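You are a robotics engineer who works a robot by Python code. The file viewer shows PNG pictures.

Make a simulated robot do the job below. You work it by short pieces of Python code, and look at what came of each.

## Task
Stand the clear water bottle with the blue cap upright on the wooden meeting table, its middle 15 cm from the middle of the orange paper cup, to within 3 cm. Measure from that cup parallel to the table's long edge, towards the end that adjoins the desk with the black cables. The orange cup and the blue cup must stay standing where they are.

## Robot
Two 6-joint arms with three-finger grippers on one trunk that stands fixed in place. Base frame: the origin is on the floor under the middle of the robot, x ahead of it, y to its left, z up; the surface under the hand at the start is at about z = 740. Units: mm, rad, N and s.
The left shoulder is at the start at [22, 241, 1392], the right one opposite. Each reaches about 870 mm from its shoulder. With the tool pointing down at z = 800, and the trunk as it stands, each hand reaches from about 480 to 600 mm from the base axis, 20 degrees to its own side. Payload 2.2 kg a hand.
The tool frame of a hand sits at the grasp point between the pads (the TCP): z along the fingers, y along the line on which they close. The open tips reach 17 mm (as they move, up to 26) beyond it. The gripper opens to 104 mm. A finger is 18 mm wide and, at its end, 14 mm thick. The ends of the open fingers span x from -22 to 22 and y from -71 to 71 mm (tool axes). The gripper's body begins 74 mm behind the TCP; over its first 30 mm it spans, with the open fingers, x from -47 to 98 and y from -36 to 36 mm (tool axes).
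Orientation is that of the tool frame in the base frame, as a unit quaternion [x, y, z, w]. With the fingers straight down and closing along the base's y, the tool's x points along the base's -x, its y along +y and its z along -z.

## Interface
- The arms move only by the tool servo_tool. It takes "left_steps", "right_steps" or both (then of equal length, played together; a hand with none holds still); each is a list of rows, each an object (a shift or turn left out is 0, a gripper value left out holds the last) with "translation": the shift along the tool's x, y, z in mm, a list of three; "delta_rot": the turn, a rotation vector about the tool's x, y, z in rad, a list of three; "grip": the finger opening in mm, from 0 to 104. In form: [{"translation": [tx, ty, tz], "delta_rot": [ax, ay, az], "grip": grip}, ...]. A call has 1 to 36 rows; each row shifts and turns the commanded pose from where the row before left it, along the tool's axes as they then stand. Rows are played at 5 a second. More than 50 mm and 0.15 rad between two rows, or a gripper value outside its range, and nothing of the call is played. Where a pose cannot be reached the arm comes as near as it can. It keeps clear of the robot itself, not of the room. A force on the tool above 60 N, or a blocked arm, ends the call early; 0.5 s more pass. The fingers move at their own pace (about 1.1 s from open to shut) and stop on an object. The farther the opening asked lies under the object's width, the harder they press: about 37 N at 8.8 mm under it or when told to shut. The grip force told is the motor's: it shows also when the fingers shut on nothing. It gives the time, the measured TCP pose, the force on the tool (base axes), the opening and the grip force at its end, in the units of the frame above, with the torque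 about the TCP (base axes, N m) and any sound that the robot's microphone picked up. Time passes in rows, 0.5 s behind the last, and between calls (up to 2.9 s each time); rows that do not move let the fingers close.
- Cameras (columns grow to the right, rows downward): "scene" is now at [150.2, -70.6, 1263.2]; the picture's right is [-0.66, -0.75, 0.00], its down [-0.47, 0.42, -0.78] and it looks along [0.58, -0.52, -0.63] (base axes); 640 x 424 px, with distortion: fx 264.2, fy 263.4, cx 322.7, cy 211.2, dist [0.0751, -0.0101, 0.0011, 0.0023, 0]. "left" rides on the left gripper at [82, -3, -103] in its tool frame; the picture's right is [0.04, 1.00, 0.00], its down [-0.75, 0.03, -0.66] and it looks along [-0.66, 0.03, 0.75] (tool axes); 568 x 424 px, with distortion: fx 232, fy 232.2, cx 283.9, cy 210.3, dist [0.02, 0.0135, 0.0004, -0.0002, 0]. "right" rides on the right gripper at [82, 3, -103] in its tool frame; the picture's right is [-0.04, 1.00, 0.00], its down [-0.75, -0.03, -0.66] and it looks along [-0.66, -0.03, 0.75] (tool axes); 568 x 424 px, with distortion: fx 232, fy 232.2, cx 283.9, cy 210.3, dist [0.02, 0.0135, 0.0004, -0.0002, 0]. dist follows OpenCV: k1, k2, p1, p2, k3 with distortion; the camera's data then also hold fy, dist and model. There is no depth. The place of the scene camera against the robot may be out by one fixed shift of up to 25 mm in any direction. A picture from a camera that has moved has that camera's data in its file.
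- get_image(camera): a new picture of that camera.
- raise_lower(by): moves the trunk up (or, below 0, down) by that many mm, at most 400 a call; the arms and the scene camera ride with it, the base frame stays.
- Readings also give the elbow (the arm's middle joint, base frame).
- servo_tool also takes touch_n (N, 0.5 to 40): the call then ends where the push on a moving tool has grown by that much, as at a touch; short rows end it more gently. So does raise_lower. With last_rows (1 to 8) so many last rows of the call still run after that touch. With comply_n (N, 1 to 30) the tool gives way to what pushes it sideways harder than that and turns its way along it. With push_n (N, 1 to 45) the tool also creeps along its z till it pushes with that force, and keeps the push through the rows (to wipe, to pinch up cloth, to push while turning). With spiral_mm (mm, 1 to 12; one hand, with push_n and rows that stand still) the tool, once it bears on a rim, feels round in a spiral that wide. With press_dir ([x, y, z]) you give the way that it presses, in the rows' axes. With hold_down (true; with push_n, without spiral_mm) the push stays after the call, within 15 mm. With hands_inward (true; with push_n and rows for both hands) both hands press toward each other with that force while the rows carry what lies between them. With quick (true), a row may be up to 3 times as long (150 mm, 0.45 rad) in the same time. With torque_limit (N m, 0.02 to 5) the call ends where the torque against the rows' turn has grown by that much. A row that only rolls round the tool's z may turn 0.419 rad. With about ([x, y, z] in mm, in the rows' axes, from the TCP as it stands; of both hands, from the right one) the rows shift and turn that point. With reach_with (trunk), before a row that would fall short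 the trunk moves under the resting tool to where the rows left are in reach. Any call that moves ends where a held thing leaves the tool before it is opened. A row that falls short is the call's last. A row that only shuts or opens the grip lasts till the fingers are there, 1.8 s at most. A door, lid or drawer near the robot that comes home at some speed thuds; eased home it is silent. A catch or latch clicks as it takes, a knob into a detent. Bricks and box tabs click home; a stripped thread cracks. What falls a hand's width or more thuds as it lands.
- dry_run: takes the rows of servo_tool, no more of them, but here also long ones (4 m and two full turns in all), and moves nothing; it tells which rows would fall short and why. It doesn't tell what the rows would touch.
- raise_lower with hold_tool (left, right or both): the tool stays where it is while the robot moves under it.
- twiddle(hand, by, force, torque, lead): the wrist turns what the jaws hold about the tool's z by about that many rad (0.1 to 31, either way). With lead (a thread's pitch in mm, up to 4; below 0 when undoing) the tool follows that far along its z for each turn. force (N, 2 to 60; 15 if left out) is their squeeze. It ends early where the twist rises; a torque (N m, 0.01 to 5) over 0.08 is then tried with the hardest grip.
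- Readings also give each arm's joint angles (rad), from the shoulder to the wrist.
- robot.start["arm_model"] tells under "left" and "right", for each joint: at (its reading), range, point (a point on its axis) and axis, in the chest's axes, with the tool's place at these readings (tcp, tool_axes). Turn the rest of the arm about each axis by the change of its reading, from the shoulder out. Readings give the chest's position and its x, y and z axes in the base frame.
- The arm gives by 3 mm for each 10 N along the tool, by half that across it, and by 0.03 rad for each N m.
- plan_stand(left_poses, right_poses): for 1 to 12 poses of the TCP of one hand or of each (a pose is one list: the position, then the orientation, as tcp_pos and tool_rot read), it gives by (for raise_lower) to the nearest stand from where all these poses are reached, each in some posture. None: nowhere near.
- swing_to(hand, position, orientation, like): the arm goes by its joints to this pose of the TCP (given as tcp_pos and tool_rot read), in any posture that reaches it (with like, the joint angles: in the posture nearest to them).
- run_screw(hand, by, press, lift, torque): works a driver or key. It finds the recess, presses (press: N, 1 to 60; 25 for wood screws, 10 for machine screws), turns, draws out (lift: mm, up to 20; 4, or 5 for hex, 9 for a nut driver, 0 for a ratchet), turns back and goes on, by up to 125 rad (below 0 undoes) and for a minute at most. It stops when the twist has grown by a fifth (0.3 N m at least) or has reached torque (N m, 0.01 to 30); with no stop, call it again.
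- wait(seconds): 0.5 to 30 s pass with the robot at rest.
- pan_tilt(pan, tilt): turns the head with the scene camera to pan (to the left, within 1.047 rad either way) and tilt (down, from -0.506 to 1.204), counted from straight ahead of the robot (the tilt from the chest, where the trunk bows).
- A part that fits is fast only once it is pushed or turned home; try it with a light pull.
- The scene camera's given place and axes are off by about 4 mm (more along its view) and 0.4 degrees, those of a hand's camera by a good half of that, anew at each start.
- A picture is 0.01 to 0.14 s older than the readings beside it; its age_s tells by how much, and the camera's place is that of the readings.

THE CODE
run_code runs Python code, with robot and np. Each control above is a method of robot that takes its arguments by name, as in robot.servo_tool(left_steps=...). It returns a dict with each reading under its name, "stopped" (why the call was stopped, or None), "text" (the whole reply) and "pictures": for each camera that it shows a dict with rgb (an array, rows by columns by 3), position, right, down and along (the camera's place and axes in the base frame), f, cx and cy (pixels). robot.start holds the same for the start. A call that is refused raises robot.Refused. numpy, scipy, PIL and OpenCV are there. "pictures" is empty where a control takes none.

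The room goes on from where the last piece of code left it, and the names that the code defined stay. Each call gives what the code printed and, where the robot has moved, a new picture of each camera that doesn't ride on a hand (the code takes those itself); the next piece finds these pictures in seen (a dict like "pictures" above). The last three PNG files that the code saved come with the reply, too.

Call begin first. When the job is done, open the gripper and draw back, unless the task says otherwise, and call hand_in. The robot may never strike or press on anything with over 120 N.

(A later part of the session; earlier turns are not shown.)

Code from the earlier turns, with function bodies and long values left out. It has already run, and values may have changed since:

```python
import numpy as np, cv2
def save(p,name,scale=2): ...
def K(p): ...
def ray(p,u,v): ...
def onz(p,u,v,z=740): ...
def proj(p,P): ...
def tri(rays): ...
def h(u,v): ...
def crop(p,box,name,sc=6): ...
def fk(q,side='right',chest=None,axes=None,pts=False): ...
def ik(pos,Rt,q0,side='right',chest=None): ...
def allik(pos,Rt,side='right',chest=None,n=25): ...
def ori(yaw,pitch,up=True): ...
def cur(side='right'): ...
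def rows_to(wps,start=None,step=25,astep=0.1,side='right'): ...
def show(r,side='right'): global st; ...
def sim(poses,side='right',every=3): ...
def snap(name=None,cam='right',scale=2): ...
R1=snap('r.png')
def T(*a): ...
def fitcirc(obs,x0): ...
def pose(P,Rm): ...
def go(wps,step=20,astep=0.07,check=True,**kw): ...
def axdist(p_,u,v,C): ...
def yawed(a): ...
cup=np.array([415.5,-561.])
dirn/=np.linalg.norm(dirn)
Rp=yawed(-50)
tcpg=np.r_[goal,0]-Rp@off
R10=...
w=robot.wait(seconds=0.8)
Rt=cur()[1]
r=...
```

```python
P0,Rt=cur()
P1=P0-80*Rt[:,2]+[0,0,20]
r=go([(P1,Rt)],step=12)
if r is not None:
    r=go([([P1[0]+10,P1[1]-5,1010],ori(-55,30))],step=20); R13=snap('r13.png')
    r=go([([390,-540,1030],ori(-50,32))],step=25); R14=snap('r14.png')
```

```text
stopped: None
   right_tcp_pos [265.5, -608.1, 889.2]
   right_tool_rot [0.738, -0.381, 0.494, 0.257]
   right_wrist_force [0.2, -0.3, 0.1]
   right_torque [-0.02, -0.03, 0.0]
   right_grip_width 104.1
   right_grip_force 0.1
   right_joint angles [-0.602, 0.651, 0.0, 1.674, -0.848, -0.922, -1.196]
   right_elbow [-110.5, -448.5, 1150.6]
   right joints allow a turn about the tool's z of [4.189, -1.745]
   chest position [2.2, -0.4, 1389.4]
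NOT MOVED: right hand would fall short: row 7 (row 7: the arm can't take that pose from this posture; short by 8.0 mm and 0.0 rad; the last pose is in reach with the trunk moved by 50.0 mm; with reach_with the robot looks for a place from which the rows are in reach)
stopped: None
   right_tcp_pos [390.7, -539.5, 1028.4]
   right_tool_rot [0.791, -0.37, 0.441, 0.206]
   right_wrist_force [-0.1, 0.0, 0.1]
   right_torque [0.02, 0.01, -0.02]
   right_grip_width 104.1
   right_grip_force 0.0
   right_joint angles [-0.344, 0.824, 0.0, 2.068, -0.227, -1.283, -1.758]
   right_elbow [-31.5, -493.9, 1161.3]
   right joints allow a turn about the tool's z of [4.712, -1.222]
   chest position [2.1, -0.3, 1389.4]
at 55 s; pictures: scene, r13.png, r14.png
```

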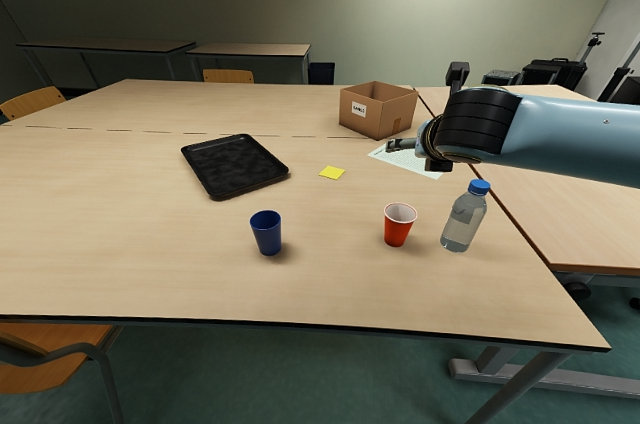

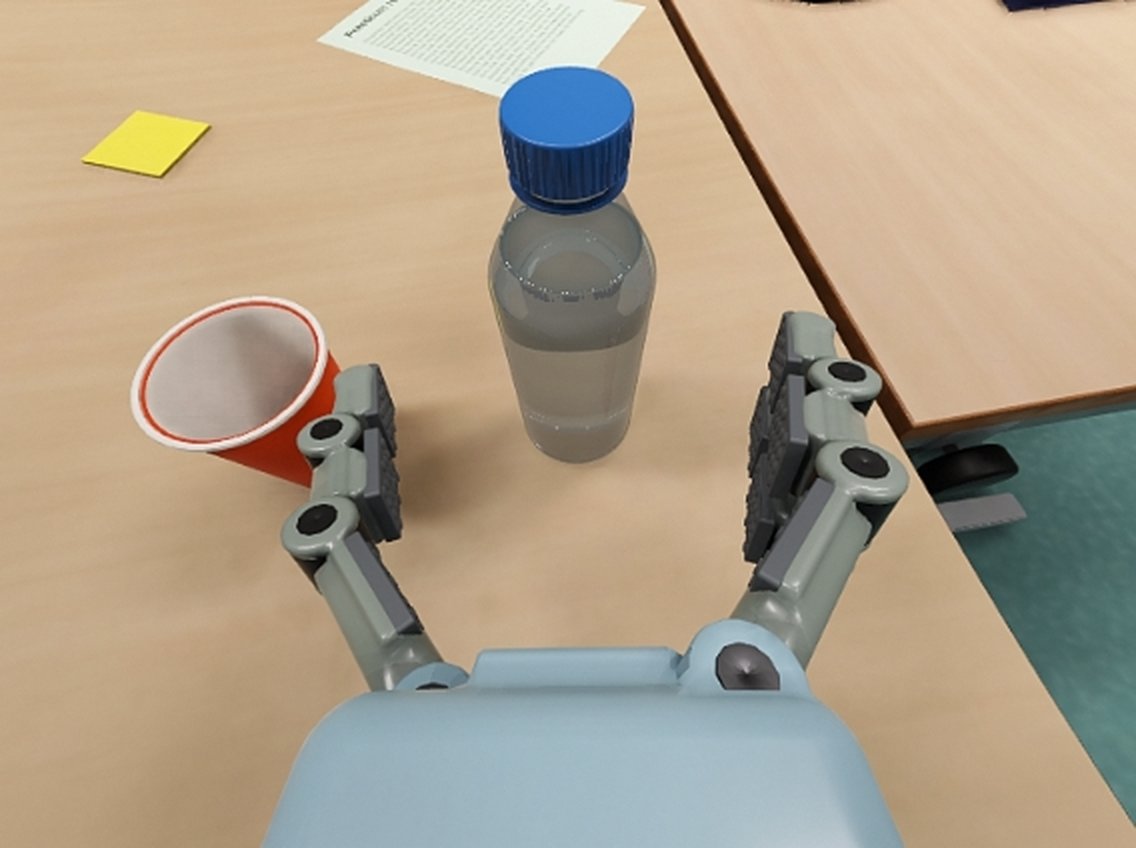

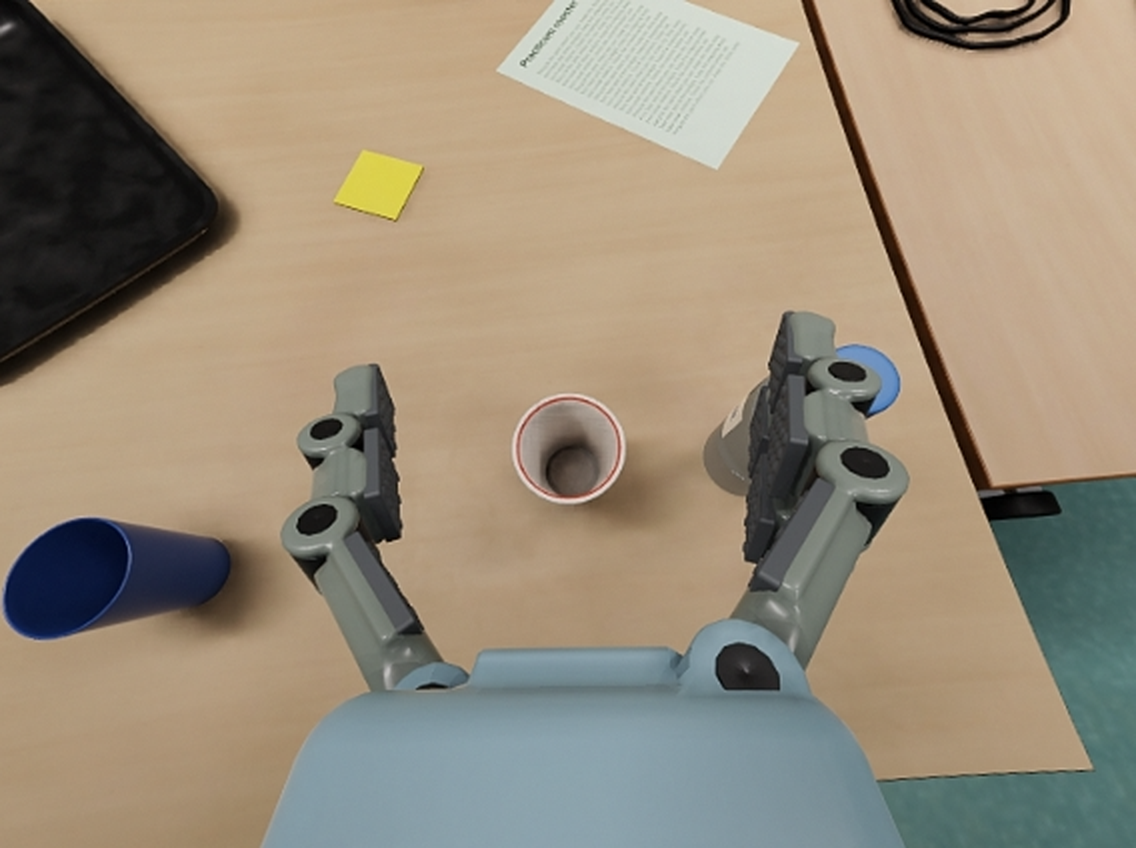

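```python
b,e=T((R13,567,106),(R14,861,380)); print('cap',b,e, onz(R13,*h(567,106),927))
x,res=fitcirc([(R13,[(132,397),(328,345),(255,296),(200,451)]),(R14,[(512,448),(626,448),(570,393),(569,504)])],[415,-561,838,40]); print('cup',x,res)
d=b[:2]-x[:2]; print('along',d@dirn,'across',d[0]*dirn[1]-d[1]*dirn[0])
print('blue',fitcirc([(R14,[(4,597),(131,555),(92,517),(45,640)]),(R1,[(78,520),(197,490),(153,449),(122,562)])],[612,-290,840,36]))
go([([380,-420,1030],ori(-45,50))],step=20)
Sf=snap('sf.png','scene')
```

```text
cap [ 305.7 -667.2  928.7] [0.1 0.1] [ 307.462 -669.512  927.   ]
cup [ 416.844 -563.859  836.762   40.22 ] [ 0.3 -0.1 -0.3  0.3 -0.3  0.1  0.3 -0.4]
along 151.67901214446908 across 5.088078142899349
blue (array([ 628.891, -286.902,  821.822,   38.514]), array([-0.4, -0.6,  0.4,  0.1,  0.2,  0.3, -0.1,  0.1]))
stopped: None
   right_tcp_pos [379.5, -420.2, 1030.4]
   right_tool_rot [0.87, -0.357, 0.316, 0.129]
   right_wrist_force [0.1, -0.3, 0.4]
   right_torque [0.02, 0.02, 0.01]
   right_grip_width 104.1
   right_grip_force 0.1
   right_joint angles [-0.19, 0.534, 0.0, 2.258, -0.049, -1.614, -2.147]
   right_elbow [-8.0, -415.9, 1095.8]
   right joints allow a turn about the tool's z of [5.061, -0.873]
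   chest position [2.2, 0.0, 1389.4]
at 56 s; pictures: scene, sf.png
```

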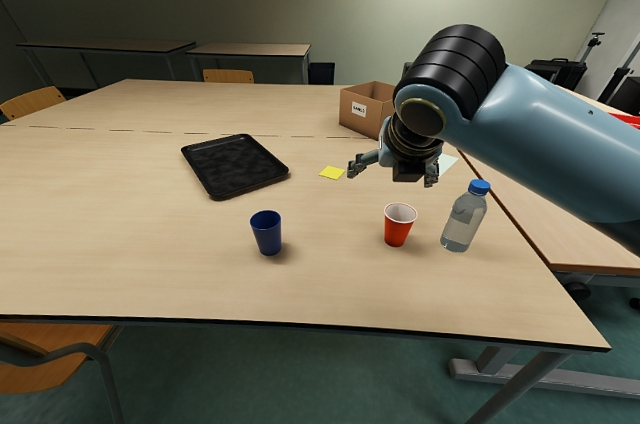

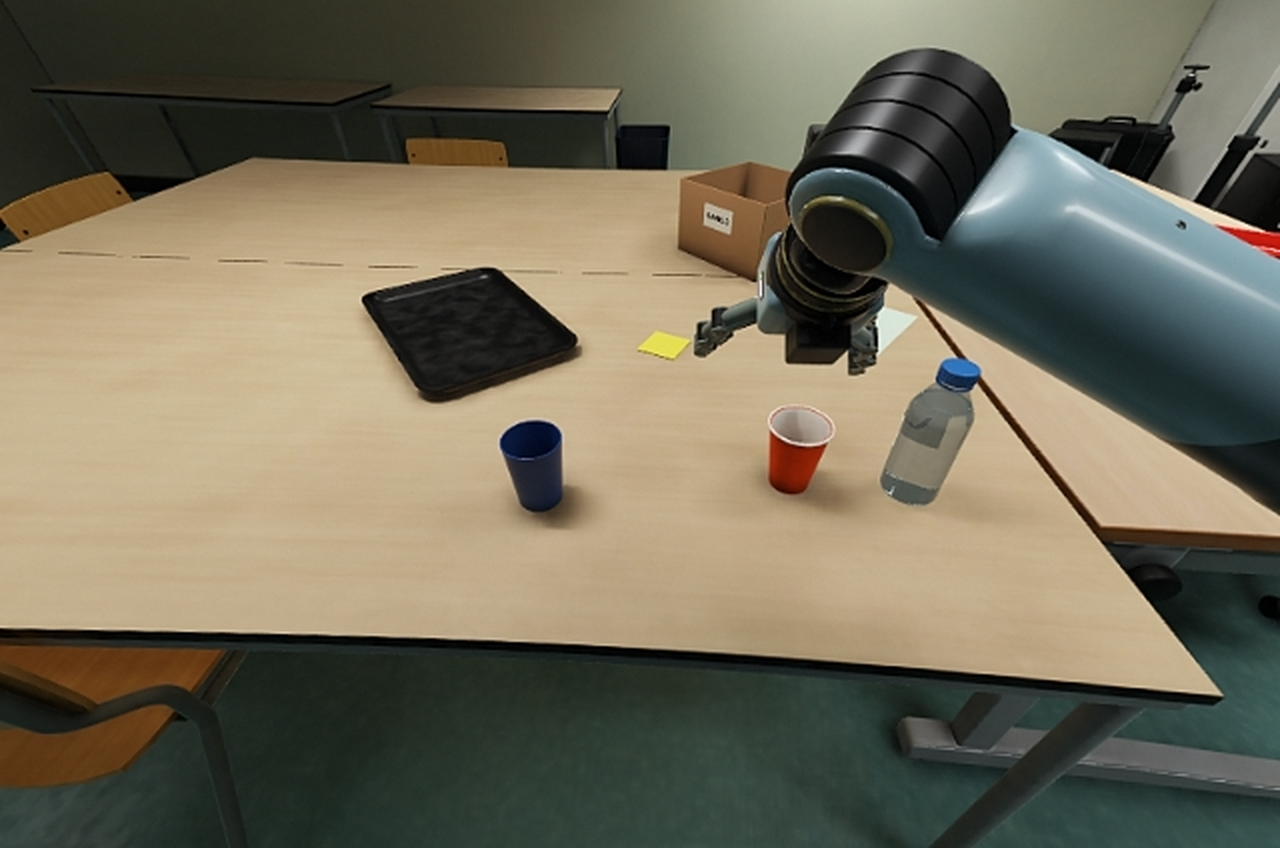

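Request:
hand_in()

```text
Handed in.
```

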